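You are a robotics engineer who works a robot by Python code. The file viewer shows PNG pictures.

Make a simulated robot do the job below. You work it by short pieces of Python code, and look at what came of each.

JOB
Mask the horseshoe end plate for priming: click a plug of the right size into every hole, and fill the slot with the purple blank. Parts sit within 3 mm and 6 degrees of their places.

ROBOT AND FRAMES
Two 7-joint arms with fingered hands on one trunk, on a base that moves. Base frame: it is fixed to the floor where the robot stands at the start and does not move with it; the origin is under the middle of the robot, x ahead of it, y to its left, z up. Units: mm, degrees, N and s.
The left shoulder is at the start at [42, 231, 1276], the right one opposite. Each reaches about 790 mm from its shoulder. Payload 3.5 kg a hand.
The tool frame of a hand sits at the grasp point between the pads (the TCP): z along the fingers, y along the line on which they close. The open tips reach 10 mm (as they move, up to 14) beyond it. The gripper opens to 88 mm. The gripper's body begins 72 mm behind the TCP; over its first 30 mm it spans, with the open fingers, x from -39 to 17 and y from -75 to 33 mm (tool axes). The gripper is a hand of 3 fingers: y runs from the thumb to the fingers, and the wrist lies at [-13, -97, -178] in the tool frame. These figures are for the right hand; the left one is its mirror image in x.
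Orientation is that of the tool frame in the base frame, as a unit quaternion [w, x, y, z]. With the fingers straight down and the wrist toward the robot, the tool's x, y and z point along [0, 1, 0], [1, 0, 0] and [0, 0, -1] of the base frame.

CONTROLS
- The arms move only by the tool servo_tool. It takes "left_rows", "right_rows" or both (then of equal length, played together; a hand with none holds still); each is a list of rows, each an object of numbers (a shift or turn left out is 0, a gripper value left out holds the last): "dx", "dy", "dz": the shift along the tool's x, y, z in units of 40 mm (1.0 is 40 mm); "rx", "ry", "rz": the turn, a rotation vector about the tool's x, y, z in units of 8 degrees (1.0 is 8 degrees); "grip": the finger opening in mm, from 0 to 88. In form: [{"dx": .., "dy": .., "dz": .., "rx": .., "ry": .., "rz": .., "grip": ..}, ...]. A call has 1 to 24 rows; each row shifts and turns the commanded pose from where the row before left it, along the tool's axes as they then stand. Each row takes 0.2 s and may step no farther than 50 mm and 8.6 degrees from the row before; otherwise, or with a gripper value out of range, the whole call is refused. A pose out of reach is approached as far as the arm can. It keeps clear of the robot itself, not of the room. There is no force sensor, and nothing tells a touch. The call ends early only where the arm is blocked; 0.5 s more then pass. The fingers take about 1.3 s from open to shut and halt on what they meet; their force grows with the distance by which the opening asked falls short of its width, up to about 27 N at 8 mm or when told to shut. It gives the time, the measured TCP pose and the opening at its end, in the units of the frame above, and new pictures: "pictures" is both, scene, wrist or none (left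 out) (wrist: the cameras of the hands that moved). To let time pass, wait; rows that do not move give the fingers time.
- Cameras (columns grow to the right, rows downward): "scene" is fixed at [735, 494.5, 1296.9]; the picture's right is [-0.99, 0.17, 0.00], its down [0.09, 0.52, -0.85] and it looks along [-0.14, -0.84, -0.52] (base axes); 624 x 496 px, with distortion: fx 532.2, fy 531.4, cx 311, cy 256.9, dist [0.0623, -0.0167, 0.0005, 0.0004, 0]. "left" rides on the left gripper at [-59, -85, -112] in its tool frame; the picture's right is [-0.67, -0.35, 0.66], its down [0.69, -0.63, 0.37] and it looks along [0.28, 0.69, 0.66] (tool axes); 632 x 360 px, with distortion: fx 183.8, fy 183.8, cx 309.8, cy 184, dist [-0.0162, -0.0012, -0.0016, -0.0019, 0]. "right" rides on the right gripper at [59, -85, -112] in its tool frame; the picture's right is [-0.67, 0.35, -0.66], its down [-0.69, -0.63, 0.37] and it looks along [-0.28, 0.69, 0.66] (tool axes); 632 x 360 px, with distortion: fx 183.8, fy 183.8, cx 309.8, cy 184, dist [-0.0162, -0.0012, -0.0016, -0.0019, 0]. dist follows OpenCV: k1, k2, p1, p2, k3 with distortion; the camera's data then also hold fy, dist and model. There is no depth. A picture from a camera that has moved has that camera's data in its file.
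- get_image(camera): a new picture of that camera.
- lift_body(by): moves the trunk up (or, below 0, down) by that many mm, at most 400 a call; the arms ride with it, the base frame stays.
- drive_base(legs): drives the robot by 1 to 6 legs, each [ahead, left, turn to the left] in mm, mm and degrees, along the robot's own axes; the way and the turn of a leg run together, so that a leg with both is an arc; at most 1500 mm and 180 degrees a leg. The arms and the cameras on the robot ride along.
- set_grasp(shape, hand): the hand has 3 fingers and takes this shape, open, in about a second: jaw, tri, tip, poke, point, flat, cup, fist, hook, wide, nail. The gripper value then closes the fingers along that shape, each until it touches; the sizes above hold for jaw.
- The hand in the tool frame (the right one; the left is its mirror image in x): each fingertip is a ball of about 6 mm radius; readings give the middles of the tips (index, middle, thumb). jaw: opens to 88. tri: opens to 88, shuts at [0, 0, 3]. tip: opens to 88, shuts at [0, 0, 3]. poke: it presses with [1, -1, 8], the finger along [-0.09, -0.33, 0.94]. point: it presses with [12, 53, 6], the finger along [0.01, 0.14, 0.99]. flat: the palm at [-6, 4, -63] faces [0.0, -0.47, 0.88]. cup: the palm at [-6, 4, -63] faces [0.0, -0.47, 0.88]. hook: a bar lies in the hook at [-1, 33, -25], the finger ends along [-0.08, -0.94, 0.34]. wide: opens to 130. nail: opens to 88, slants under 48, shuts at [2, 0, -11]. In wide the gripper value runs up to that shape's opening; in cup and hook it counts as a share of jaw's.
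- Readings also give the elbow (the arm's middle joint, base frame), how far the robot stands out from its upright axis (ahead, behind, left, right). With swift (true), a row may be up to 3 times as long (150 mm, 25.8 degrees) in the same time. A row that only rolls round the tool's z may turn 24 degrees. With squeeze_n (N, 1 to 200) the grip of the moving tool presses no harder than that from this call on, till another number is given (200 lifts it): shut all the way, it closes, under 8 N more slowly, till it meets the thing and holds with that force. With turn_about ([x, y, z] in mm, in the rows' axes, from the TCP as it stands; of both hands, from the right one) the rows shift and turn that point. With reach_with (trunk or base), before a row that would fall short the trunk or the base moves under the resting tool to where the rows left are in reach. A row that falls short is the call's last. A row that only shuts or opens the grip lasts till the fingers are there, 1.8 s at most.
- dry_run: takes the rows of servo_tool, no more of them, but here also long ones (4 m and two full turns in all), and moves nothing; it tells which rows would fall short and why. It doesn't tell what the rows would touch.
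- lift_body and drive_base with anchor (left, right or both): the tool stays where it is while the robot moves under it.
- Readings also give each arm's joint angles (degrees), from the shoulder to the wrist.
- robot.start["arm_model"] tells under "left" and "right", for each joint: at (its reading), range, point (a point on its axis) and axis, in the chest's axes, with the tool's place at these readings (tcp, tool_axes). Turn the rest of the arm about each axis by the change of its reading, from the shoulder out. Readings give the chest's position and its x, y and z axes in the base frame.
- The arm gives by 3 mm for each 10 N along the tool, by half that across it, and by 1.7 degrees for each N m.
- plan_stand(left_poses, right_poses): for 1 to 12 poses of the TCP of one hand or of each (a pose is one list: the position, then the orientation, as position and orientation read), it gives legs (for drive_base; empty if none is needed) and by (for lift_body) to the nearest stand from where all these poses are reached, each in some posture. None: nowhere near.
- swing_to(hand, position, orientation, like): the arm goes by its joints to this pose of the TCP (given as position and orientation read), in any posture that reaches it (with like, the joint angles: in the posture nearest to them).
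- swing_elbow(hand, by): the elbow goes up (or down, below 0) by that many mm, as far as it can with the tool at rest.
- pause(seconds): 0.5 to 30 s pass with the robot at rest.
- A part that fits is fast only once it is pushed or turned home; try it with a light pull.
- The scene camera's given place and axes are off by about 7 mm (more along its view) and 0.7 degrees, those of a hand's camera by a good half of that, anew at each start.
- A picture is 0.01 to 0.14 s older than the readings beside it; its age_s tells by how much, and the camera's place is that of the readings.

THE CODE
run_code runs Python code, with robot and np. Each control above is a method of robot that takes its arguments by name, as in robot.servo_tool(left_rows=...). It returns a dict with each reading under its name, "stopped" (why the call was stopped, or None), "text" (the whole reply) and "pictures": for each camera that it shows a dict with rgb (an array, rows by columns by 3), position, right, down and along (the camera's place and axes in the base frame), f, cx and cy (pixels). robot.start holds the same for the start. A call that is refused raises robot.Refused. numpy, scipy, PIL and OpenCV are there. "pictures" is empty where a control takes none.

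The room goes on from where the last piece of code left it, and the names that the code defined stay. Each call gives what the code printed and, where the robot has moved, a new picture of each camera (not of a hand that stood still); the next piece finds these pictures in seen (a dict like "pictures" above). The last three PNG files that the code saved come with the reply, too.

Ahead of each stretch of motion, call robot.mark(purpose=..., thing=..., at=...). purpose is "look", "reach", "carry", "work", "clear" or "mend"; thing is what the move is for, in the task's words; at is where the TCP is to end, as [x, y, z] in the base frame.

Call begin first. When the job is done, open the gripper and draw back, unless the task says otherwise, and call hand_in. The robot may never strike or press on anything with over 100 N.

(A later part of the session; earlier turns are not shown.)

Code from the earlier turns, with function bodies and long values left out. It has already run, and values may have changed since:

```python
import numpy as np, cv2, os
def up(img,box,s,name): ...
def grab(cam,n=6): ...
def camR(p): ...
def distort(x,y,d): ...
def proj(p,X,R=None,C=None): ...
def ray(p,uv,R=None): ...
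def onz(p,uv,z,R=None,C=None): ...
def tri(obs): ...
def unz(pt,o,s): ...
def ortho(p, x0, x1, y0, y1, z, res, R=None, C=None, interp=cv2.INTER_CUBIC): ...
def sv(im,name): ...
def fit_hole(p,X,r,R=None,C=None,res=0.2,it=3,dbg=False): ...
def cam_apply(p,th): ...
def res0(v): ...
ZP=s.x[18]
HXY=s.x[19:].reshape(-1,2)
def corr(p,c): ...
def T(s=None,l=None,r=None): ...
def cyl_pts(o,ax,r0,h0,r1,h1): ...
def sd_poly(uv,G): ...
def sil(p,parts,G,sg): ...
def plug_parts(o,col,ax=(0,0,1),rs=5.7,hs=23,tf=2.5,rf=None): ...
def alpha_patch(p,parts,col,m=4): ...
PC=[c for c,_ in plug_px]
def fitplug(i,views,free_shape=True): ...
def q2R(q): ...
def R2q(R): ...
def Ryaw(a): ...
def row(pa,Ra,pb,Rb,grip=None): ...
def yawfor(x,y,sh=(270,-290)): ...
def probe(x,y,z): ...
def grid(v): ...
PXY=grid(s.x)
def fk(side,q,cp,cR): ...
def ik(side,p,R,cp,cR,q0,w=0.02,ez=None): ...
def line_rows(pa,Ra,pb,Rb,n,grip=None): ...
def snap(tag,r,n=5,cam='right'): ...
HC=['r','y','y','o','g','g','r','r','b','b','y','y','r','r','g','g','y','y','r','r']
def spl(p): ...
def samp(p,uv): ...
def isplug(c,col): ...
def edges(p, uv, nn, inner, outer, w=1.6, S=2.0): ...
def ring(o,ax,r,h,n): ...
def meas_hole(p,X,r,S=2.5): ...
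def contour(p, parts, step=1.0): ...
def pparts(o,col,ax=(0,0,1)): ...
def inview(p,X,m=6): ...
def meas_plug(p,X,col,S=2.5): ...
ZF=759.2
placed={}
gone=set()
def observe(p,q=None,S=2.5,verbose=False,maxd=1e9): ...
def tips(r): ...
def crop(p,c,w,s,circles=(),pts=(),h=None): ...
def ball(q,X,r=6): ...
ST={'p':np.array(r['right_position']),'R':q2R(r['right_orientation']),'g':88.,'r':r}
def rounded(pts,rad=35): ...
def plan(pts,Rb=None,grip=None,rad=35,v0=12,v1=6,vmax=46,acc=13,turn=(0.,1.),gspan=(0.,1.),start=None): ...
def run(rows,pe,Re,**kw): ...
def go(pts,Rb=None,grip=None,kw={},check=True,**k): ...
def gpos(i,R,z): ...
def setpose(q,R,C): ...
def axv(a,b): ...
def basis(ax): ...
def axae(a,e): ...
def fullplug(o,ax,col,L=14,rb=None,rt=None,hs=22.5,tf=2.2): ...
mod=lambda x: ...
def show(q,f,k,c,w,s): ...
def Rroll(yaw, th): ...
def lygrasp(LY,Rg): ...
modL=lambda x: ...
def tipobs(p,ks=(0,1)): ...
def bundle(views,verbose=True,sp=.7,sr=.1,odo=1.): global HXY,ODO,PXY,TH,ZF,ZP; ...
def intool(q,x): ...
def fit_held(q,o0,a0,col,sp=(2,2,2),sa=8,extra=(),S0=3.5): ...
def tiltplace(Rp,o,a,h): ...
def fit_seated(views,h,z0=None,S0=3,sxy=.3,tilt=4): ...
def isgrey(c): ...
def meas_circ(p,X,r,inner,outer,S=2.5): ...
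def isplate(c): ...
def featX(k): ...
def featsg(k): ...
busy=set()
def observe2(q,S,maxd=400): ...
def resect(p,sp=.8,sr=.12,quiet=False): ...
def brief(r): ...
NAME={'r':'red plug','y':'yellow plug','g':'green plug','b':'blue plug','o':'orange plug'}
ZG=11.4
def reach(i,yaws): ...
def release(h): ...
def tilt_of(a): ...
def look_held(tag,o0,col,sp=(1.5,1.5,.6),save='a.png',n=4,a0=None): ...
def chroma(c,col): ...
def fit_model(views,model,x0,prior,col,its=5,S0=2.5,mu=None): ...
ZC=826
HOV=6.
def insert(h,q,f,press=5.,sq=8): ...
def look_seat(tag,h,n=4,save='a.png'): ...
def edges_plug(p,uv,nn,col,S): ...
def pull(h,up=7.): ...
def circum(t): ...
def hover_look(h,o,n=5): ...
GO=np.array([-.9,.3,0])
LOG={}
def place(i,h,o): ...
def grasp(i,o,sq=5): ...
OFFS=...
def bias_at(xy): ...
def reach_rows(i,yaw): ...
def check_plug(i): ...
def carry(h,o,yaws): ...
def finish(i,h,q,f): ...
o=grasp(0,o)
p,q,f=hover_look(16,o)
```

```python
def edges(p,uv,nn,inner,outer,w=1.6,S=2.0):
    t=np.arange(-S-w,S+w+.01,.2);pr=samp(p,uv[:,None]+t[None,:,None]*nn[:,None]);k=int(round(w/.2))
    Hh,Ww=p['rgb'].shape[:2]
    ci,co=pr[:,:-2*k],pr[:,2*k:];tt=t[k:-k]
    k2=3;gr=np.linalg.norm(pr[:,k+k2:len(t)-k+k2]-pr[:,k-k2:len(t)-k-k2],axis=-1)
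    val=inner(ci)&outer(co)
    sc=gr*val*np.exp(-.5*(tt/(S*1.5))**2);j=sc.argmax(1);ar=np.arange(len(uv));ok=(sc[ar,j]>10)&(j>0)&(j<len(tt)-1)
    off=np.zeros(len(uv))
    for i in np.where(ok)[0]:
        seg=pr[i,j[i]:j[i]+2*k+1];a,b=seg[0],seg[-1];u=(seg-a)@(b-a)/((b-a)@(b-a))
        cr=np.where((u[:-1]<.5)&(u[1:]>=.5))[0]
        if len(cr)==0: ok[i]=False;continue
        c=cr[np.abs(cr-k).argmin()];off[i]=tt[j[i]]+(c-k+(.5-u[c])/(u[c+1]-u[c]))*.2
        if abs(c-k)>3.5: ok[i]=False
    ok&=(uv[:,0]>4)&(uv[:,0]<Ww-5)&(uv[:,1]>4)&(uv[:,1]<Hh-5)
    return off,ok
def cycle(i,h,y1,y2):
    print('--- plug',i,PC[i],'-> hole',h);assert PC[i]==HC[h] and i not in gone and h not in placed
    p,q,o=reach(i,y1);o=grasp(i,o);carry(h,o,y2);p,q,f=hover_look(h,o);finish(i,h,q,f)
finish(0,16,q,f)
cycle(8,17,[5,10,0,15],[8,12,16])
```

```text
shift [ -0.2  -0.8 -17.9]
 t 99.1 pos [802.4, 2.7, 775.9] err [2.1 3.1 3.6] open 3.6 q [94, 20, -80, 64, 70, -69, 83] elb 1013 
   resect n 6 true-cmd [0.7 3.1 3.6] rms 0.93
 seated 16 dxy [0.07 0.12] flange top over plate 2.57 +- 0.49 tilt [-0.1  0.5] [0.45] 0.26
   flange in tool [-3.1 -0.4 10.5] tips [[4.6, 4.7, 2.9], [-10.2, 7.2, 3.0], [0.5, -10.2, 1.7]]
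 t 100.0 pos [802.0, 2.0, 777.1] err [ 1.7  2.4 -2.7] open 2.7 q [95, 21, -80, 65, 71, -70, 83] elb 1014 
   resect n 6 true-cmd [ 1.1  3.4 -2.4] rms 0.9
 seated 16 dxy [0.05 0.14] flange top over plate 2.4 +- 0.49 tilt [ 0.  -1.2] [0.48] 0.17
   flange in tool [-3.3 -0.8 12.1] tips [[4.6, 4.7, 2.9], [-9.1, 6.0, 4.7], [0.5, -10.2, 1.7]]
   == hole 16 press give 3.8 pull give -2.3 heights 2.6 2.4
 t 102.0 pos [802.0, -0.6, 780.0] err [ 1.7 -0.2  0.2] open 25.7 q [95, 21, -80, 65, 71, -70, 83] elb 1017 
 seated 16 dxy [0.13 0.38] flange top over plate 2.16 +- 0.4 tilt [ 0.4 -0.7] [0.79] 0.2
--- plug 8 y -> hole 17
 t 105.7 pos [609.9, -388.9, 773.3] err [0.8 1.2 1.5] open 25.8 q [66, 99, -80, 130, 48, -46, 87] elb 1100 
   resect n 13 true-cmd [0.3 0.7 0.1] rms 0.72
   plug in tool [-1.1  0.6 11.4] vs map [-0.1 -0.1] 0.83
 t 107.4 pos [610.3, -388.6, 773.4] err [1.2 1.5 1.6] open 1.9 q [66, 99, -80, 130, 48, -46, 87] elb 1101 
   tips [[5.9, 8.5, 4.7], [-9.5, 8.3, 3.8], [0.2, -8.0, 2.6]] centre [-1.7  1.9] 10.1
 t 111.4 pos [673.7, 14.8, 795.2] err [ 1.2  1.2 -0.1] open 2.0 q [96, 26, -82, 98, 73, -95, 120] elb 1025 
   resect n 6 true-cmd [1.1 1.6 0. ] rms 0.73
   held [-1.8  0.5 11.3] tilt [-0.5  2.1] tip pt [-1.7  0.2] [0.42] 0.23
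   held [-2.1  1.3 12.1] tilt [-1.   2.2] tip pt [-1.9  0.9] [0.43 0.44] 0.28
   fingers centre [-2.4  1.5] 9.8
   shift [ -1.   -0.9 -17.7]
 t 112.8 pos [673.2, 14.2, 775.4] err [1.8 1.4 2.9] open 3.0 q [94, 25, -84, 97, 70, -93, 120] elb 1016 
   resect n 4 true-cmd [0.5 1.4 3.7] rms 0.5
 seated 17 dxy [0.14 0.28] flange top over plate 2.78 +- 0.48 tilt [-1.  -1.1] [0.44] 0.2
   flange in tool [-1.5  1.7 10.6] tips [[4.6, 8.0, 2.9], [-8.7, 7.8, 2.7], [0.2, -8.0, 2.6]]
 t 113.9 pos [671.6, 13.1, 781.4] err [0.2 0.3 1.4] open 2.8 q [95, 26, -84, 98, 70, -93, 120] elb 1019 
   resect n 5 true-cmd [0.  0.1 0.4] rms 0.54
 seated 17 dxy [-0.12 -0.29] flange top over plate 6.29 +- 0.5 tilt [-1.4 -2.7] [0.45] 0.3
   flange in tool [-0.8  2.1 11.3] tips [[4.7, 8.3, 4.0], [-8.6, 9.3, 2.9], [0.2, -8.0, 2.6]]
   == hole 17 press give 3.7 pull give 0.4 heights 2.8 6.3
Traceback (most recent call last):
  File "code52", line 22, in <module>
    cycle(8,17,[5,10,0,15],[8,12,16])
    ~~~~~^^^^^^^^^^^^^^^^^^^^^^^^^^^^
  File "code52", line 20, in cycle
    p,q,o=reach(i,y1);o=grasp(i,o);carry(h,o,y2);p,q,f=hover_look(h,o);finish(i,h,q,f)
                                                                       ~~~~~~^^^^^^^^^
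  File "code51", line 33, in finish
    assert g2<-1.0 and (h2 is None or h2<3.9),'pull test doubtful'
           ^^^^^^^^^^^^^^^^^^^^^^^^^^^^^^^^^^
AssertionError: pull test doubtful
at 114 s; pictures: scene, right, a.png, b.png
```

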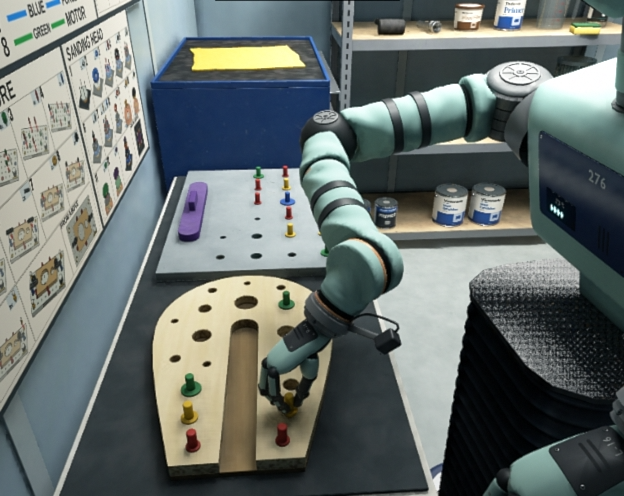

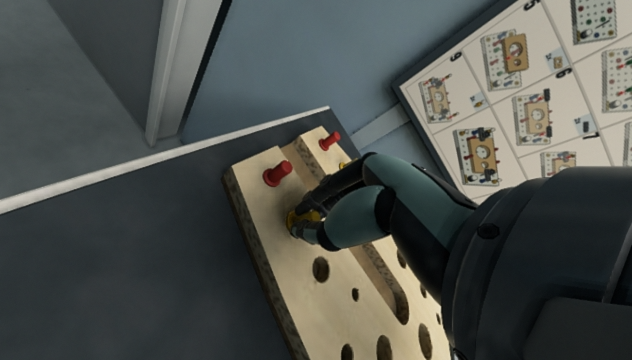

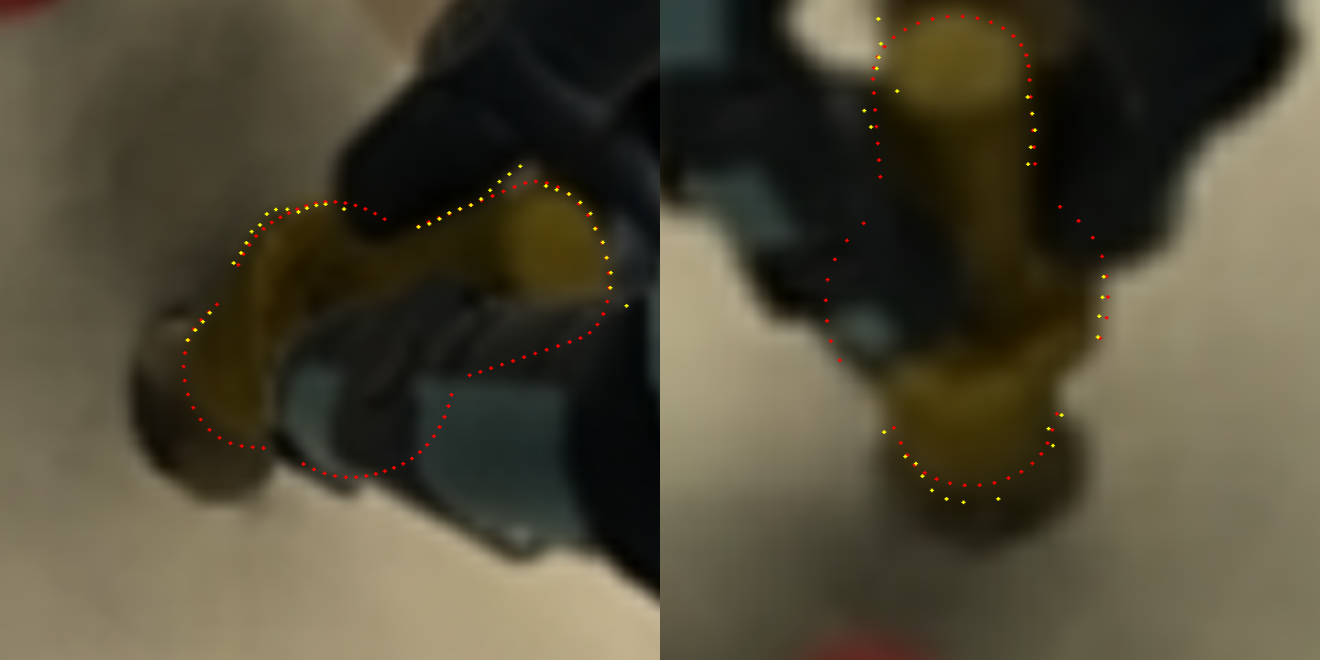

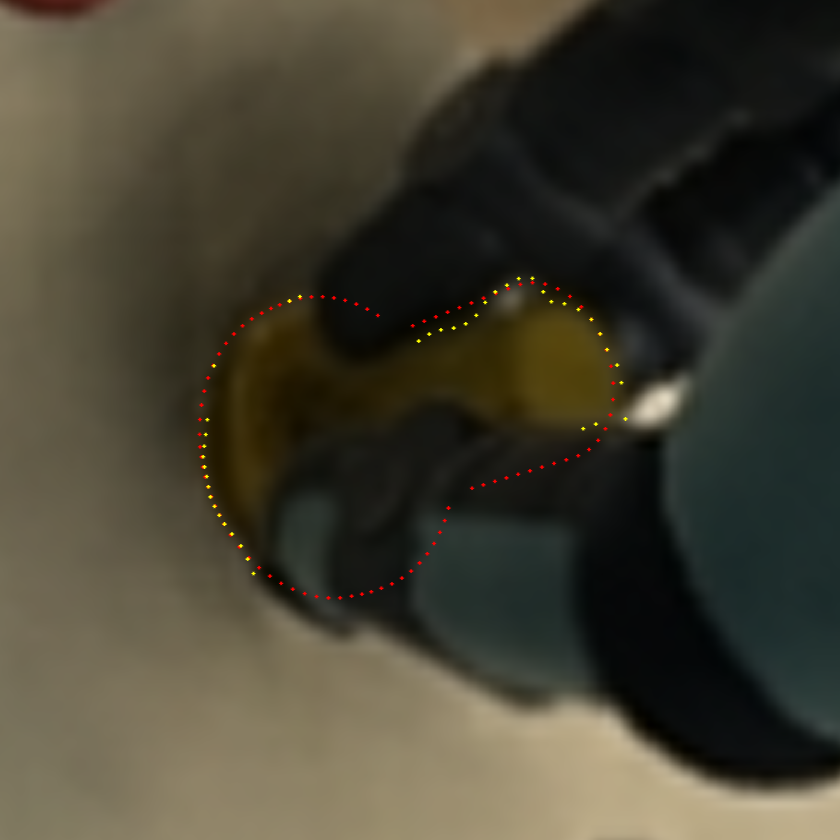

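```python
def press_pull(i,h,q,f,press=6.5):
    assert f is not None and f['frac'][0]>.28 and np.abs(tilt_of(f['a'])).max()<8
    OFFS.append((ST['p'][:2].tolist(),q['off'].tolist()))
    z0=q['off'][2];N=insert(h,q,f,press=press)
    p,q,f=look_seat('p%d'%h,h,save=None);g1=q['off'][2]-z0;h1=f['h'] if f else None
    assert h1 is None or h1<4.0,'not down'
    up_=float(np.clip(g1,3,7)+2.8)
    r=go([ST['p']+[0,0,up_]],v0=up_/2+.01,v1=up_/2+.01,vmax=6,check=False)
    p,q,f=look_seat('u%d'%h,h,save='b.png');g2=q['off'][2]-z0;h2=f['h'] if f else None
    print('   == hole',h,'press give',round(g1,1),'pull give',round(g2,1),'heights',h1 and round(h1,1),h2 and round(h2,1))
    LOG[h]=(g1,g2,h1,h2)
    assert g2<-.8 and (h2 is None or h2<3.7),'pull test doubtful'
def finish(i,h,q,f):
    press_pull(i,h,q,f)
    placed[h]=i;busy.clear()
    p,q,f=release(h);LOG[h]+=(f['h'],);assert f['h']<3.6
robot.mark(purpose='work',thing='yellow plug',at=(ST['p']+[0,0,14]).tolist())
r=go([ST['p']+[0,0,14]],v0=6,v1=6,vmax=8,kw=dict(squeeze_n=5))
busy.clear()
p,q,f=hover_look(17,np.array([-1,1.5,11.2]))
finish(8,17,q,f)
```

```text
t 114.9 pos [673.7, 13.0, 794.2] err [2.3 0.2 0.2] open 2.3 q [96, 26, -83, 98, 73, -94, 120] elb 1029 
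   resect n 7 true-cmd [0.5 1.1 0.1] rms 0.58
   held [-0.5 -1.3 11.3] tilt [-4.8 10. ] tip pt [ 0.2 -2.8] [0.58] 0.26
   held [-0.8 -0.9 11.9] tilt [-5.6 10.9] tip pt [ 0.1 -2.6] [0.58 0.27] 0.28
   fingers centre [-2.5  1.1] 10.1
Traceback (most recent call last):
  File "code53", line 22, in <module>
    finish(8,17,q,f)
    ~~~~~~^^^^^^^^^^
  File "code53", line 15, in finish
    press_pull(i,h,q,f)
    ~~~~~~~~~~^^^^^^^^^
  File "code53", line 3, in press_pull
    assert f is not None and f['frac'][0]>.28 and np.abs(tilt_of(f['a'])).max()<8
           ^^^^^^^^^^^^^^^^^^^^^^^^^^^^^^^^^^^^^^^^^^^^^^^^^^^^^^^^^^^^^^^^^^^^^^
AssertionError
at 115 s; pictures: scene, right, a.png
```

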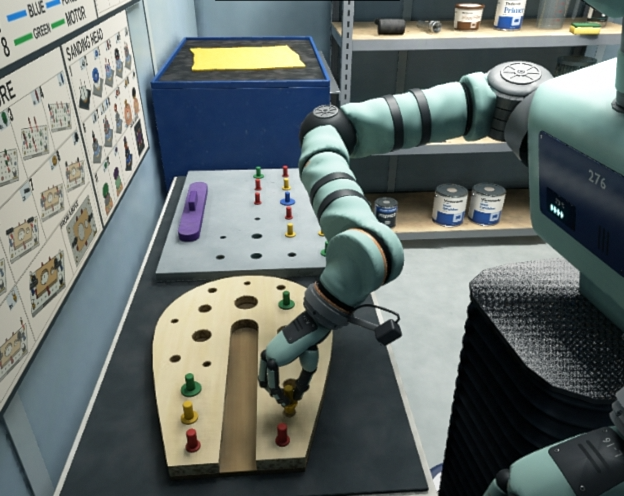

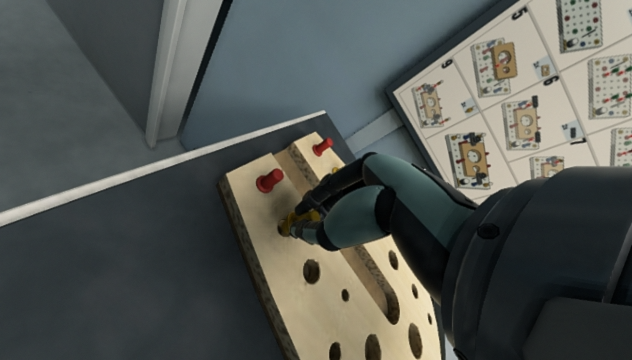

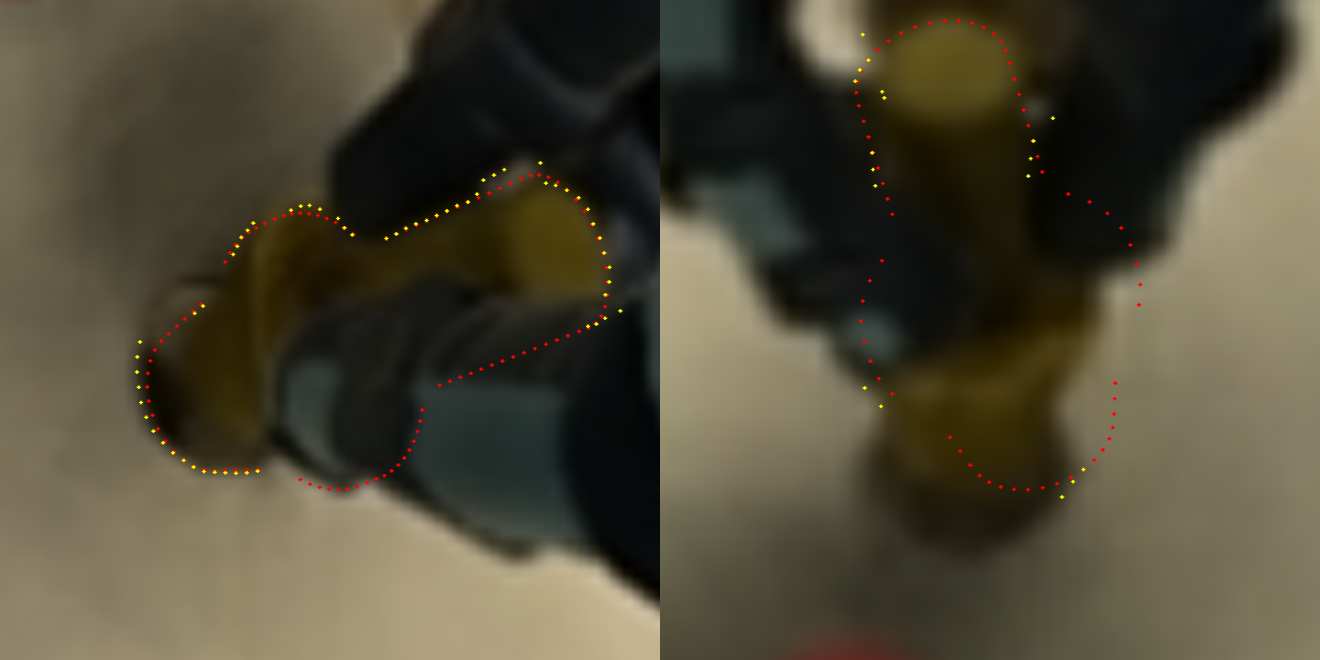

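```python
def isplug(c,col):
    r,g,b=c[...,0],c[...,1],c[...,2]
    if col=='r':return (r>1.6*g+3)&(r>1.55*b)
    if col=='y':return (np.minimum(r,g)-1.4*b>14)&(r>g*.95)&(r>1.6*b)&(g>.6*r)
    if col=='g':return (g>1.4*r+3)&(g>1.2*b)
    if col=='b':return (b>1.5*r+3)&(b>1.2*g+3)
    if col=='o':return (r>1.42*g+4)&(r>2*b)
    if col=='p':return (b>1.25*g+2)&(r>1.05*g)
def _edges_plug(p,uv,nn,col,S):
    w=2.2;t=np.arange(-S-w-.6,S+w+.61,.2);k=11;pr=samp(p,uv[:,None]+t[None,:,None]*nn[:,None]);ch=chroma(pr,col);tt=t[k:-k]
    gr=ch[:,k-4:len(t)-k-4]-ch[:,k+4:len(t)-k+4];val=isplug(pr[:,:-2*k],col)&~isplug(pr[:,2*k:],col)
    sc=gr*val*np.exp(-.5*(tt/(S*1.5))**2);j=sc.argmax(1);ar=np.arange(len(uv));ok=(sc[ar,j]>3)&(j>0)&(j<len(tt)-1);off=np.zeros(len(uv))
    for i in np.where(ok)[0]:
        seg=ch[i,j[i]:j[i]+2*k+1];u=(seg-seg[0])/(seg[-1]-seg[0]-1e-6);cr=np.where((u[:-1]<.5)&(u[1:]>=.5))[0]
        if len(cr)==0:ok[i]=False;continue
        c=cr[np.abs(cr-k).argmin()];off[i]=tt[j[i]]+(c-k+(.5-u[c])/(u[c+1]-u[c]))*.2;ok[i]=abs(off[i])<S+.3
    return off,ok,np.full(len(uv),.5)
def edges_plug(p,uv,nn,col,S):
    off,ok=edges(p,uv,nn,lambda c:isplug(c,col),lambda c:~isplug(c,col),S=S);wt=np.ones(len(uv))
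    if p.get('dark') is not None:
        m=sd_poly(p['dark'],uv+nn*1.0)<.5
        if col=='y':m[:]=True
        if m.any(): off[m],ok[m],wt[m]=_edges_plug(p,uv[m],nn[m],col,S)
    return off,ok,wt
p,q,f=hover_look(17,np.array([-1,1.5,11.2]))
```

```text
resect n 7 true-cmd [0.5 1.1 0.1] rms 0.58
   held [-1.4  1.2 11.3] tilt [-1.3 -0.5] tip pt [-1.2  1.3] [0.58] 0.19
   held [-1.6  1.4 11.5] tilt [-1.7  0.2] tip pt [-1.3  1.4] [0.58 0.81] 0.26
   fingers centre [-2.5  1.1] 10.1
at 115 s; pictures: a.png
```

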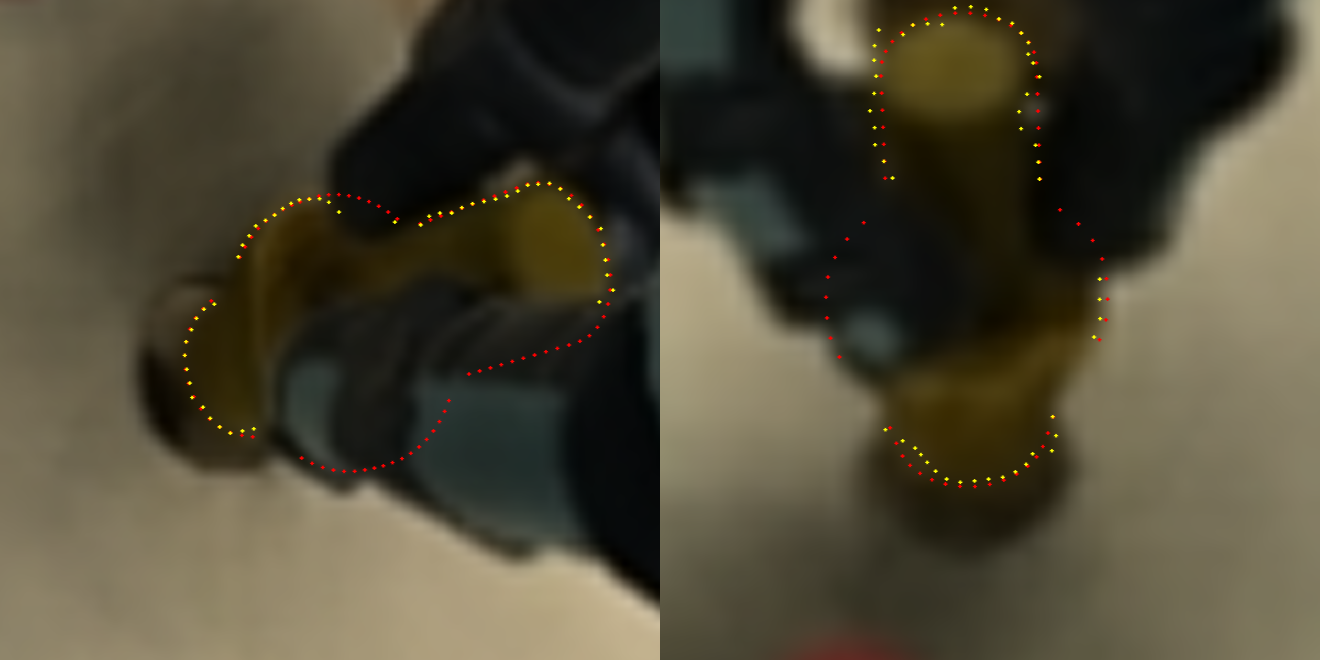

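```python
finish(8,17,q,f)
```

```text
shift [  0.2  -0.1 -17.2]
 t 116.3 pos [672.7, 13.4, 775.7] err [1.  0.8 5.3] open 4.3 q [94, 25, -84, 97, 69, -93, 120] elb 1015 
   resect n 4 true-cmd [0.2 1.1 4.9] rms 0.32
 seated 17 dxy [0.   0.01] flange top over plate 2.82 +- 0.48 tilt [-0.9 -0.1] [0.46] 0.21
   flange in tool [-1.4  1.7  9.5] tips [[5.0, 7.9, 2.9], [-9.7, 6.6, 3.1], [1.4, -7.0, 3.0]]
 t 117.0 pos [672.5, 12.4, 776.4] err [ 0.8 -0.2 -1.5] open 4.3 q [94, 25, -84, 97, 70, -93, 120] elb 1016 
   resect n 4 true-cmd [ 0.6  1.2 -1.2] rms 0.41
 seated 17 dxy [ 0.02 -0.01] flange top over plate 2.88 +- 0.47 tilt [-0.3  0.8] [0.52] 0.26
   flange in tool [-1.4  1.4 10.9] tips [[5.0, 7.9, 2.9], [-9.7, 6.6, 3.1], [0.6, -8.3, 3.4]]
   == hole 17 press give 4.8 pull give -1.3 heights 2.8 2.9
 t 118.3 pos [673.7, 13.5, 778.8] err [2.  0.9 0.9] open 23.9 q [94, 25, -84, 97, 70, -93, 120] elb 1014 
 seated 17 dxy [-0.01 -0.04] flange top over plate 2.66 +- 0.37 tilt [0.3 0.9] [0.8] 0.2
at 118 s; pictures: scene, right, b.png
```

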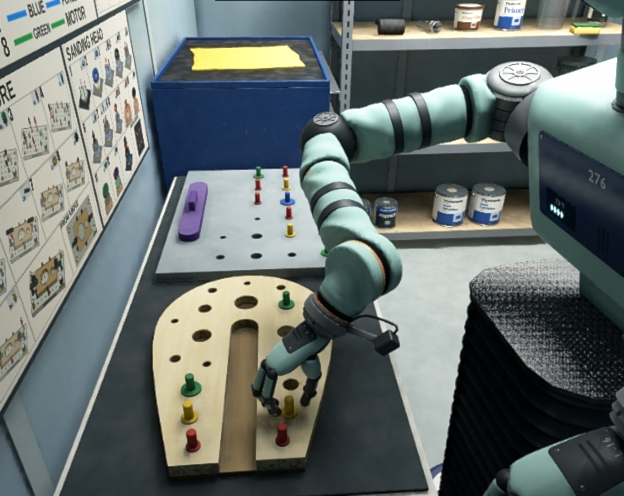

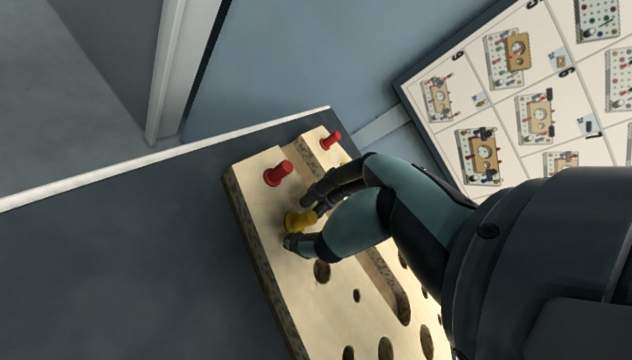

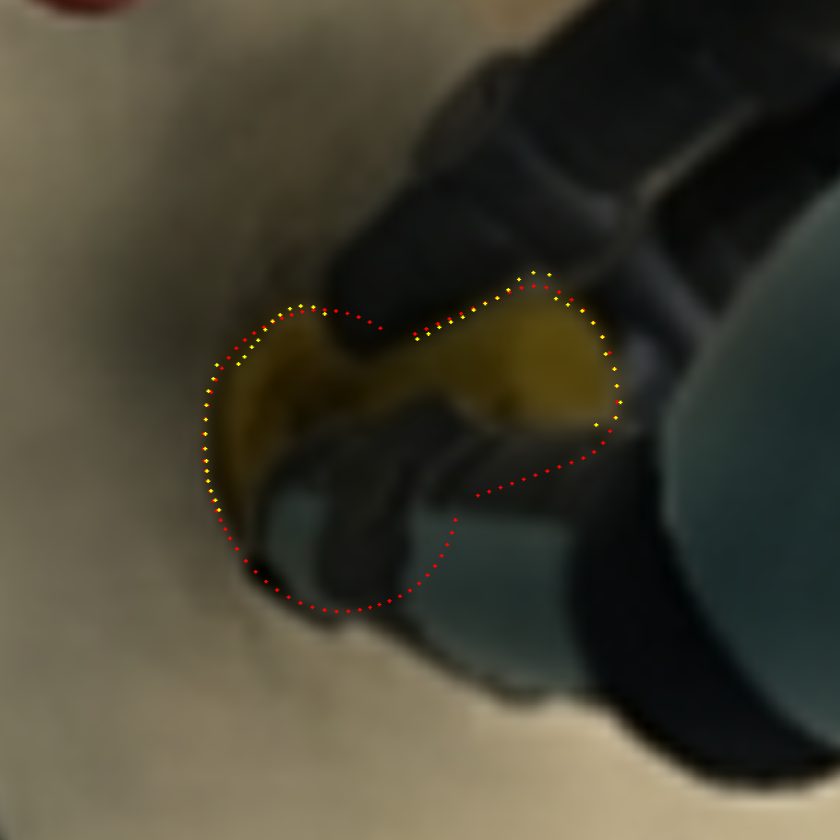

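```python
cycle(14,15,[10,18,25,32],[8,12,4,16])
cycle(10,12,[-5,0,-12,5],[5,10,0])
```

```text
--- plug 14 g -> hole 15
 t 122.5 pos [540.2, -381.5, 772.7] err [1.  1.4 0.8] open 24.2 q [-4, 52, 12, 140, 71, -90, 48] elb 870 
   resect n 11 true-cmd [0.  1.4 1. ] rms 0.63
   plug in tool [-1.6  0.6 12.3] vs map [-0.   0.1] 0.76
   trim [-0.7  0.3  0.9]
 t 124.5 pos [540.7, -380.8, 772.9] err [1.1 2.8 2. ] open 5.9 q [-4, 52, 11, 139, 70, -90, 48] elb 870 
   tips [[4.5, 8.0, 3.1], [-8.7, 9.2, 2.5], [-0.1, -8.5, 3.2]] centre [-2.8  1.1] 10.0
 t 128.3 pos [662.8, -34.0, 796.0] err [-0.2  1.4  0.7] open 5.3 q [64, 21, -50, 107, 62, -122, 105] elb 879 
   resect n 11 true-cmd [-0.2  1.4  0.8] rms 0.5
   held [-1.9  0.5 11.5] tilt [-1.4  0.5] tip pt [-1.7  0.4] [0.55] 0.18
   held [-2.1  0.9 12.1] tilt [-1.9  1.3] tip pt [-1.8  0.7] [0.55 0.71] 0.2
   fingers centre [-3.   0.6] 10.4
   shift [  0.8  -0.9 -18.6]
 t 129.7 pos [663.6, -34.5, 776.7] err [-0.2  1.8  6.5] open 6.2 q [63, 21, -52, 106, 58, -117, 102] elb 875 
   resect n 9 true-cmd [-0.4  1.6  5.5] rms 0.79
 seated 15 dxy [0.14 0.18] flange top over plate 2.18 +- 0.48 tilt [0.6 0.1] [0.56] 0.22
   flange in tool [-1.9  1.  10.7] tips [[4.4, 8.0, 2.9], [-9.2, 8.6, 1.7], [0.5, -9.7, 2.8]]
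 t 130.4 pos [664.0, -34.9, 776.8] err [ 0.2  1.4 -0.9] open 6.2 q [63, 21, -51, 106, 59, -118, 103] elb 875 
   resect n 9 true-cmd [-0.2  1.3 -0.7] rms 0.64
 seated 15 dxy [-0.01 -0.01] flange top over plate 2.3 +- 0.49 tilt [ 0.5 -0.8] [0.55] 0.18
   flange in tool [-1.8  0.7 11.9] tips [[4.4, 8.0, 2.9], [-9.2, 8.6, 1.7], [0.5, -9.7, 2.8]]
   == hole 15 press give 4.7 pull give -1.5 heights 2.2 2.3
 t 131.8 pos [666.8, -36.1, 778.6] err [3.  0.2 0.9] open 25.7 q [63, 21, -51, 106, 59, -118, 103] elb 873 
 seated 15 dxy [0.04 0.03] flange top over plate 2.45 +- 0.36 tilt [-0.4  0.2] [0.75] 0.15
--- plug 10 r -> hole 12
 t 136.1 pos [592.5, -547.9, 772.5] err [1.2 1.  1. ] open 26.6 q [-5, 61, 21, 112, 77, -75, 35] elb 914 
   resect n 11 true-cmd [ 2.4  1.1 -0.7] rms 0.8
   plug in tool [-1.2 -0.5 10.3] vs map [-0.  -0.1] 0.84
   trim [-0.3 -0.8 -1.1]
 t 137.8 pos [593.0, -549.0, 772.1] err [ 2.4  0.2 -0.5] open 4.2 q [-5, 61, 22, 112, 77, -75, 35] elb 919 
   tips [[4.3, 8.2, 4.2], [-8.8, 7.7, 3.0], [-0.3, -9.3, 2.9]] centre [-2.   0.5] 9.9
 t 142.4 pos [778.5, -97.9, 794.9] err [ 1.   0.4 -0.3] open 4.6 q [69, 26, -43, 88, 58, -101, 82] elb 906 
   resect n 8 true-cmd [0.1 2.1 0.7] rms 0.7
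   held [-1.1  0.2 11.5] tilt [1.  2.3] tip pt [-1.3 -0.1] [0.68] 0.17
   held [-1.4  0.8 12.1] tilt [0.6 3. ] tip pt [-1.5  0.3] [0.68 0.83] 0.23
   fingers centre [-0.1  1.5] 9.9
   shift [  0.7  -1.  -18.3]
 t 144.0 pos [777.9, -98.8, 776.5] err [-0.2  0.6  6.1] open 4.1 q [67, 26, -44, 86, 55, -97, 81] elb 902 
   resect n 6 true-cmd [0.3 1.8 5.6] rms 0.54
 seated 12 dxy [ 0.01 -0.04] flange top over plate 2.62 +- 0.46 tilt [-0.3  0.4] [0.48] 0.23
   flange in tool [-1.2  0.1 10.5] tips [[5.0, 8.9, 2.1], [-8.5, 7.1, 2.1], [0.1, -9.4, 2.5]]
 t 144.8 pos [778.7, -96.8, 777.8] err [ 0.6  2.6 -0.3] open 3.5 q [67, 26, -43, 86, 55, -98, 81] elb 899 
   resect n 6 true-cmd [ 0.5  1.5 -0.6] rms 0.34
 seated 12 dxy [ 0.02 -0.07] flange top over plate 2.51 +- 0.44 tilt [-0.2 -0.6] [0.5] 0.18
   flange in tool [-0.9  0.1 12.2] tips [[5.0, 8.9, 2.1], [-9.6, 7.2, 2.8], [0.1, -9.4, 2.3]]
   == hole 12 press give 4.9 pull give -1.2 heights 2.6 2.5
 t 146.2 pos [779.1, -98.9, 778.7] err [1.  0.5 0.6] open 25.4 q [67, 26, -43, 86, 55, -98, 81] elb 898 
 seated 12 dxy [ 0.06 -0.  ] flange top over plate 2.51 +- 0.39 tilt [-0.3  0.1] [0.87] 0.13
at 146 s; pictures: scene, right, a.png, b.png
```

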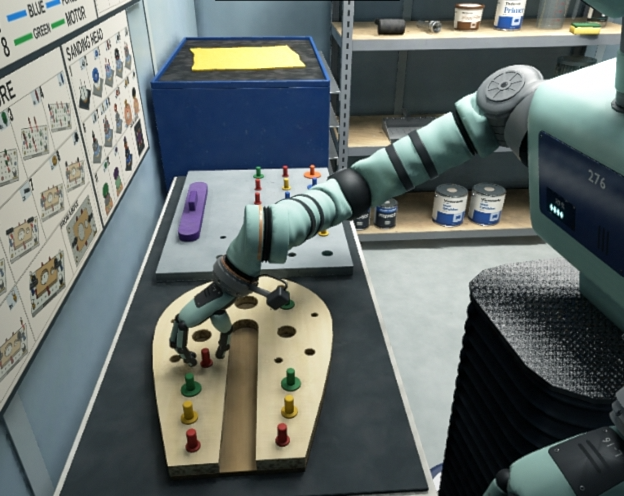

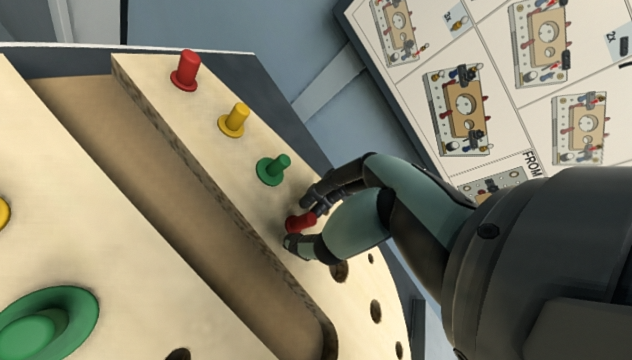

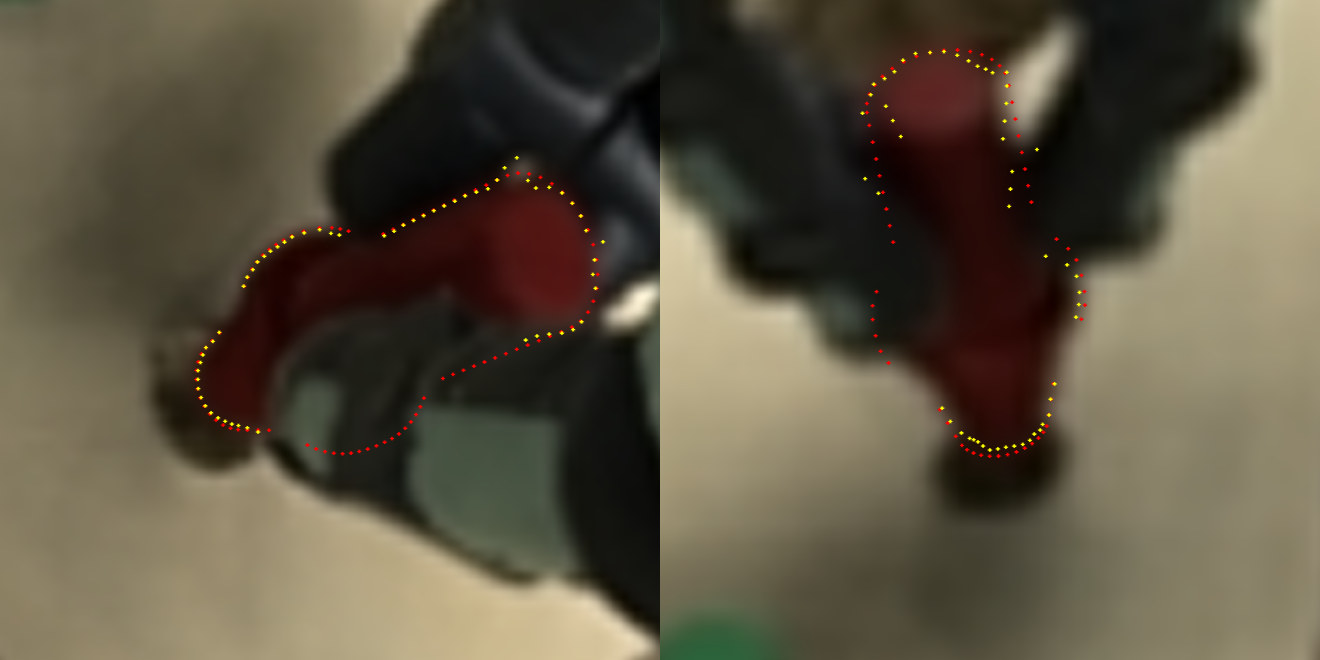

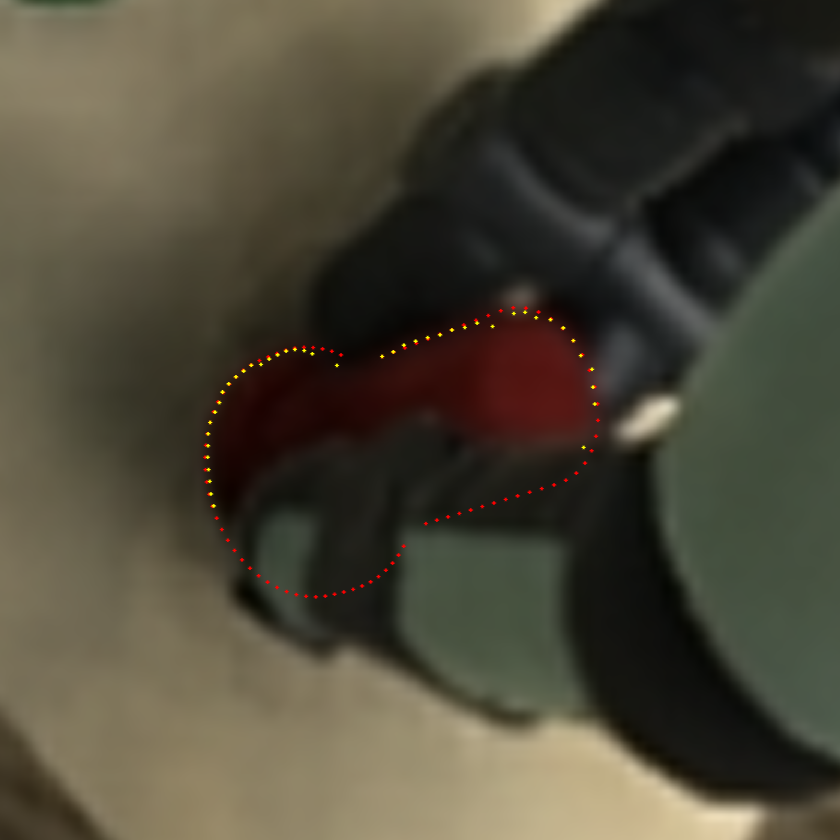

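```python
def brief(r):
    e=np.array(r['right_position'])-ST['p']
    print(' t',r['t'],'pos',r['right_position'],'err',e.round(1),'q',np.round(r['right_joint angles']).astype(int).tolist(),'elb',np.round(r['right_elbow']).astype(int).tolist(),'STOP '+str(r['stopped']) if r['stopped'] else '')
def cycle(i,h,y1,y2):
    print('--- plug',i,PC[i],'-> hole',h);assert PC[i]==HC[h] and i not in gone and h not in placed
    el=ST['r']['right_elbow'];assert el[2]>850,'elbow low'
    p,q,o=reach(i,y1);o=grasp(i,o);carry(h,o,y2);p,q,f=hover_look(h,o);finish(i,h,q,f)
cycle(16,13,[-5,0,-12,5],[5,10,0])
cycle(9,10,[0,5,-8],[5,10,0])
```

```text
--- plug 16 r -> hole 13
 t 150.4 pos [524.2, -541.3, 772.7] err [2.5 0.6 0.7] q [-22, 58, 32, 123, 78, -71, 34] elb [136, -557, 932] 
   resect n 13 true-cmd [2.9 1.  0.4] rms 0.79
   plug in tool [-0.8 -0.9 11.8] vs map [-0.   0.2] 0.82
 t 151.7 pos [524.4, -541.0, 772.9] err [2.7 0.9 0.9] q [-22, 58, 32, 123, 78, -71, 34] elb [136, -557, 932] 
   tips [[5.0, 4.7, 3.5], [-9.6, 6.6, 3.0], [0.3, -11.9, 3.3]] centre [-3.3 -1.9] 10.6
 t 155.4 pos [677.1, -84.3, 796.0] err [1.9 2.2 0.4] q [65, 31, -50, 111, 66, -118, 106] elb [502, -373, 897] 
   resect n 13 true-cmd [1.7 2.6 0.2] rms 0.53
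   held [-2.4  0.  11.8] tilt [-4.2 -1.1] tip pt [-1.7  0.2] [0.47] 0.18
   held [-2.3 -0.2 11.6] tilt [-4.3 -0.9] tip pt [-1.6 -0. ] [0.48 0.79] 0.2
   fingers centre [-2.4 -0.2] 9.9
   shift [ -1.9  -2.4 -18.7]
 t 157.0 pos [674.4, -86.1, 776.1] err [1.  2.8 5.8] q [63, 31, -52, 110, 61, -114, 104] elb [494, -376, 885] 
   resect n 12 true-cmd [0.9 3.1 5.1] rms 0.68
 seated 13 dxy [ 0.01 -0.11] flange top over plate 2.46 +- 0.45 tilt [1.4 2. ] [0.52] 0.34
   flange in tool [-2.3  0.5 10.1] tips [[5.2, 5.8, 4.2], [-8.9, 7.2, 2.9], [0.3, -8.9, 1.6]]
 t 157.7 pos [674.4, -86.8, 777.2] err [ 1.   2.1 -0.9] q [63, 31, -52, 110, 62, -115, 105] elb [493, -377, 888] 
   resect n 12 true-cmd [ 0.8  3.  -1.6] rms 0.51
 seated 13 dxy [-0.02 -0.06] flange top over plate 2.53 +- 0.46 tilt [-0.2 -1.1] [0.48] 0.23
   flange in tool [-2.2  0.8 11. ] tips [[5.2, 5.8, 4.2], [-9.4, 7.1, 2.8], [0.3, -8.9, 1.6]]
   == hole 13 press give 4.9 pull give -1.8 heights 2.5 2.5
 t 159.7 pos [674.5, -87.8, 778.8] err [1.1 1.1 0.7] q [63, 31, -52, 111, 62, -115, 104] elb [494, -374, 890] 
 seated 13 dxy [0.17 0.17] flange top over plate 2.59 +- 0.38 tilt [-0.3  0.4] [0.99] 0.16
--- plug 9 y -> hole 10
 t 163.2 pos [603.1, -467.7, 771.9] err [3.2 1.7 0.2] q [-3, 78, 5, 121, 70, -62, 53] elb [244, -593, 986] 
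   resect n 14 true-cmd [ 2.8  1.4 -0.3] rms 0.79
   plug in tool [-1.5 -1.1 10.9] vs map [-0.  -0.2] 0.78
   trim [-0.6 -1.4 -0.5]
 t 164.9 pos [601.0, -469.3, 773.3] err [2.5 0.7 1.1] q [-4, 78, 6, 121, 70, -62, 53] elb [239, -592, 986] 
   tips [[6.0, 6.9, 4.0], [-8.5, 7.7, 2.8], [-1.0, -11.0, 3.1]] centre [-1.7 -0.4] 10.6
 t 169.0 pos [822.6, -119.5, 795.1] err [-0.4 -1.   0.1] q [74, 28, -45, 76, 59, -90, 74] elb [530, -347, 938] 
   resect n 6 true-cmd [0.4 0.4 1.7] rms 0.38
   held [-2.5 -0.9 11.5] tilt [ 0.1 -0.4] tip pt [-2.5 -0.9] [0.6] 0.21
   held [-2.6 -0.6 11.8] tilt [0.2 0.8] tip pt [-2.6 -0.8] [0.62 0.78] 0.25
   fingers centre [-2.3 -0.3] 10.8
   shift [  1.    2.5 -19.4]
 t 170.7 pos [825.1, -115.9, 774.5] err [1.1 0.1 5.4] q [73, 26, -46, 73, 56, -86, 72] elb [529, -341, 927] 
   resect n 6 true-cmd [0.4 1.3 6. ] rms 0.46
 seated 10 dxy [-0.01  0.01] flange top over plate 2.58 +- 0.5 tilt [-0.7 -1.8] [0.33] 0.21
   flange in tool [-3.6 -1.   9.6] tips [[4.8, 3.8, 2.5], [-10.3, 7.0, 2.5], [-0.3, -9.5, 1.3]]
 t 171.5 pos [824.5, -115.6, 776.1] err [ 0.5  0.4 -0.1] q [73, 27, -46, 74, 56, -87, 73] elb [526, -343, 932] 
   resect n 6 true-cmd [ 0.6  1.  -0.1] rms 0.56
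 seated 10 dxy [0.05 0.14] flange top over plate 2.44 +- 0.5 tilt [-0.4 -1.6] [0.37] 0.23
   flange in tool [-3.1 -1.  10.8] tips [[5.8, 4.4, 3.3], [-8.8, 6.7, 4.0], [0.4, -10.5, 1.7]]
   == hole 10 press give 4.3 pull give -1.8 heights 2.6 2.4
 t 172.9 pos [824.1, -114.4, 777.2] err [0.1 1.6 1. ] q [73, 27, -46, 74, 56, -87, 73] elb [526, -343, 932] 
 seated 10 dxy [0.11 0.02] flange top over plate 2.34 +- 0.37 tilt [ 0.2 -0.7] [0.73] 0.15
at 173 s; pictures: scene, right, a.png, b.png
```

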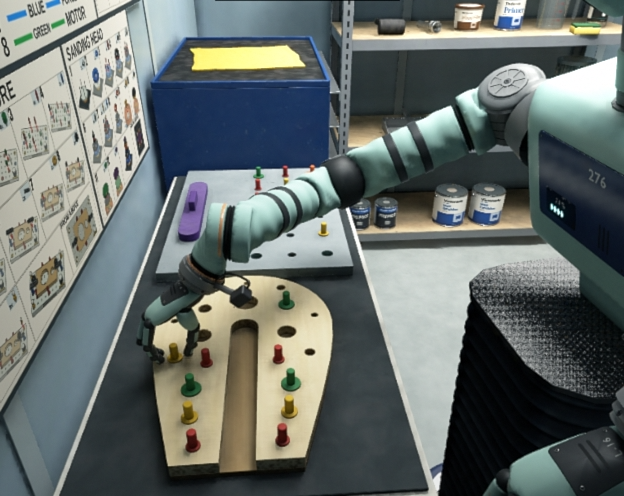

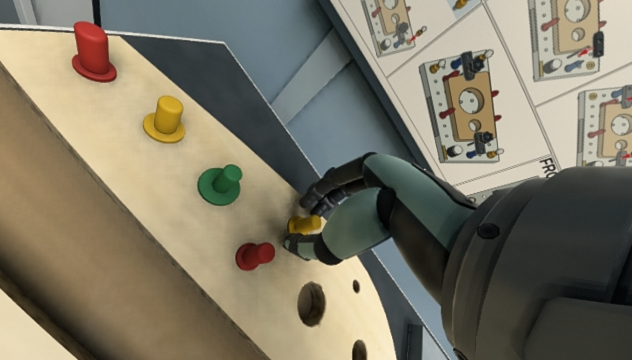

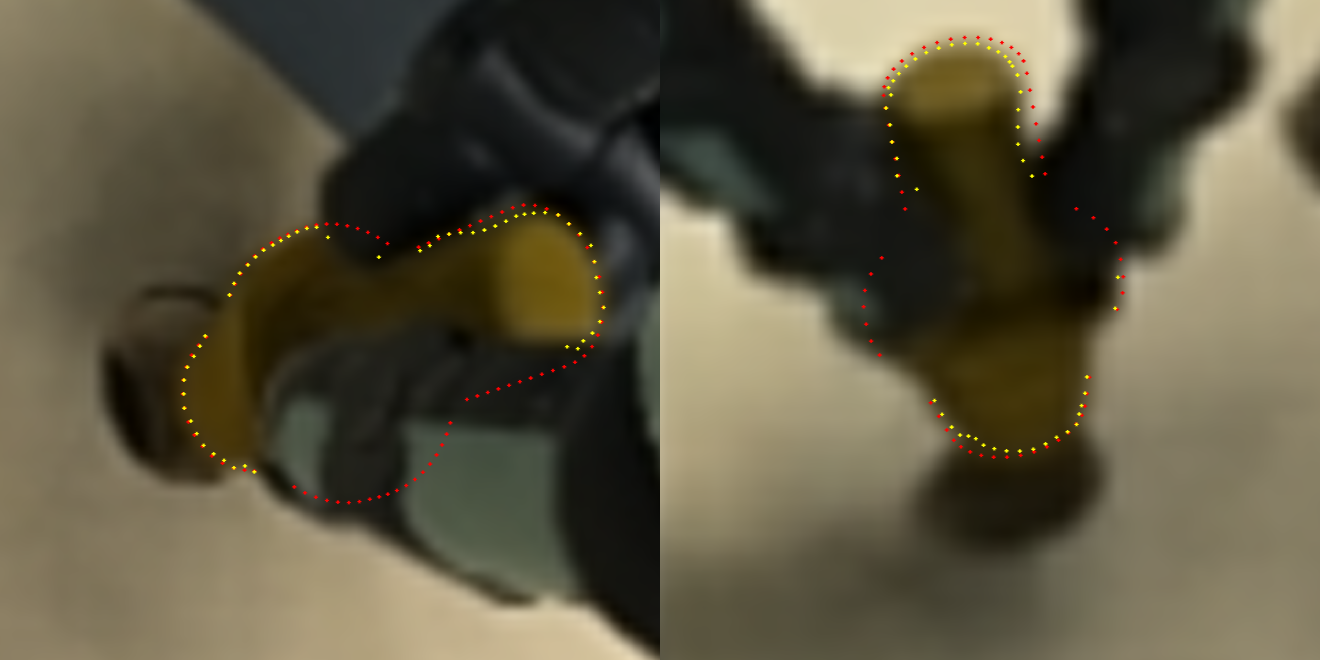

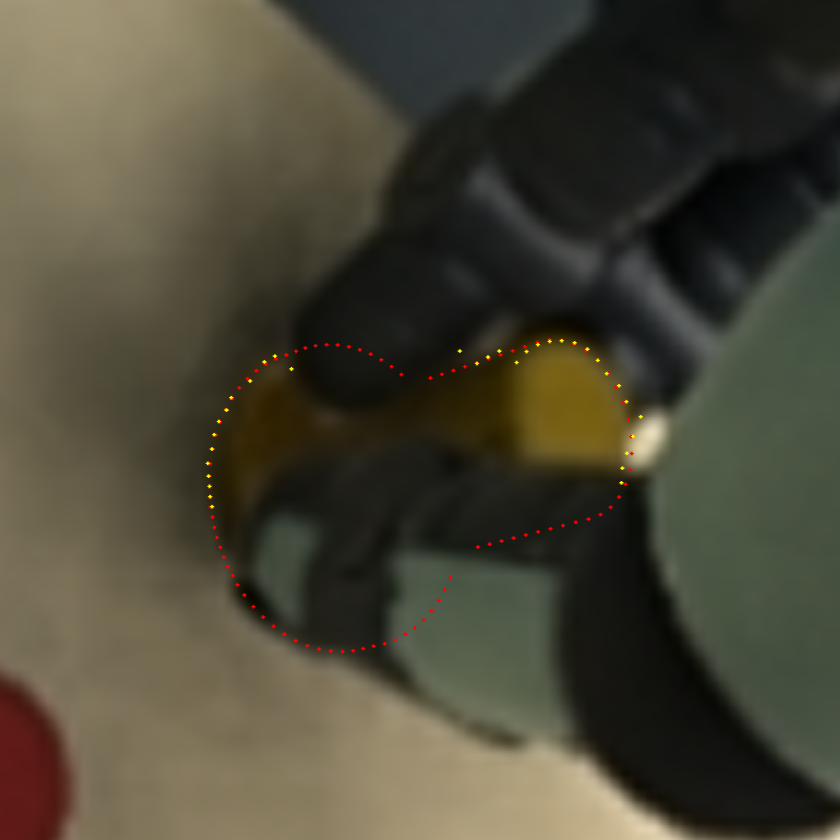

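```python
cycle(15,11,[0,6,12,-8],[0,5,10])
cycle(11,8,[-10,-5,-18,0],[3,8,-3])
```

```text
--- plug 15 y -> hole 11
 t 177.1 pos [532.3, -461.0, 773.1] err [2.1 1.1 1.3] q [-25, 74, 20, 132, 65, -60, 54] elb [172, -586, 997] 
   resect n 13 true-cmd [2.6 0.5 1. ] rms 0.71
   plug in tool [-0.7 -0.8 12.2] vs map [-0.1 -0.3] 0.82
 t 178.6 pos [531.8, -461.2, 772.6] err [1.6 0.9 0.8] q [-25, 74, 20, 132, 65, -60, 54] elb [172, -586, 997] 
   tips [[4.8, 10.3, 2.8], [-8.7, 5.9, 2.5], [0.6, -11.8, 3.3]] centre [ 0.8 -0.4] 11.4
 t 183.1 pos [626.6, -99.4, 798.4] err [ 0.5 -0.6  2.5] q [56, 27, -46, 122, 70, -138, 120] elb [472, -369, 857] 
   resect n 13 true-cmd [ 0.8 -0.5  1.1] rms 0.3
   held [-0.1  0.9 12.2] tilt [0.5 0.1] tip pt [-0.2  0.9] [0.69] 0.27
   held [-0.2  1.3 12.5] tilt [0.5 1.8] tip pt [-0.3  1. ] [0.73 0.9 ] 0.28
   fingers centre [-0.3  1.1] 10.5
   shift [ -1.1   1.6 -19.1]
 t 184.8 pos [626.5, -97.9, 776.7] err [ 1.5 -0.7  6.3] q [54, 28, -49, 120, 63, -131, 116] elb [462, -371, 851] 
   resect n 12 true-cmd [ 0.7 -1.1  5.2] rms 0.34
 seated 11 dxy [0.   0.03] flange top over plate 2.17 +- 0.46 tilt [ 1.  -1.4] [0.56] 0.19
   flange in tool [ 0.3  1.1 10.5] tips [[5.2, 8.6, 2.6], [-8.8, 4.5, 3.1], [0.2, -7.5, 2.4]]
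 t 185.6 pos [626.5, -98.7, 778.0] err [ 1.5 -1.5  0.8] q [55, 27, -48, 120, 64, -133, 117] elb [463, -370, 852] 
   resect n 13 true-cmd [ 0.6 -1.3 -0.2] rms 0.4
 seated 11 dxy [-0.24 -0.32] flange top over plate 1.81 +- 0.45 tilt [ 3.3 -1.3] [0.61] 0.21
   flange in tool [ 0.1  0.9 12.3] tips [[5.2, 8.6, 2.6], [-8.8, 4.5, 3.1], [0.4, -8.9, 1.4]]
   == hole 11 press give 4.0 pull give -1.4 heights 2.2 1.8
 t 187.1 pos [625.1, -96.4, 776.9] err [ 0.1  0.8 -0.3] q [55, 27, -48, 120, 64, -133, 117] elb [467, -369, 850] 
 seated 11 dxy [0.03 0.01] flange top over plate 2.43 +- 0.37 tilt [ 0.3 -0.4] [0.83] 0.2
--- plug 11 b -> hole 8
Traceback (most recent call last):
  File "code58", line 3, in <module>
    cycle(11,8,[-10,-5,-18,0],[3,8,-3])
    ~~~~~^^^^^^^^^^^^^^^^^^^^^^^^^^^^^^
  File "code57", line 7, in cycle
    el=ST['r']['right_elbow'];assert el[2]>850,'elbow low'
                                     ^^^^^^^^^
AssertionError: elbow low
at 187 s; pictures: scene, right, a.png, b.png
```

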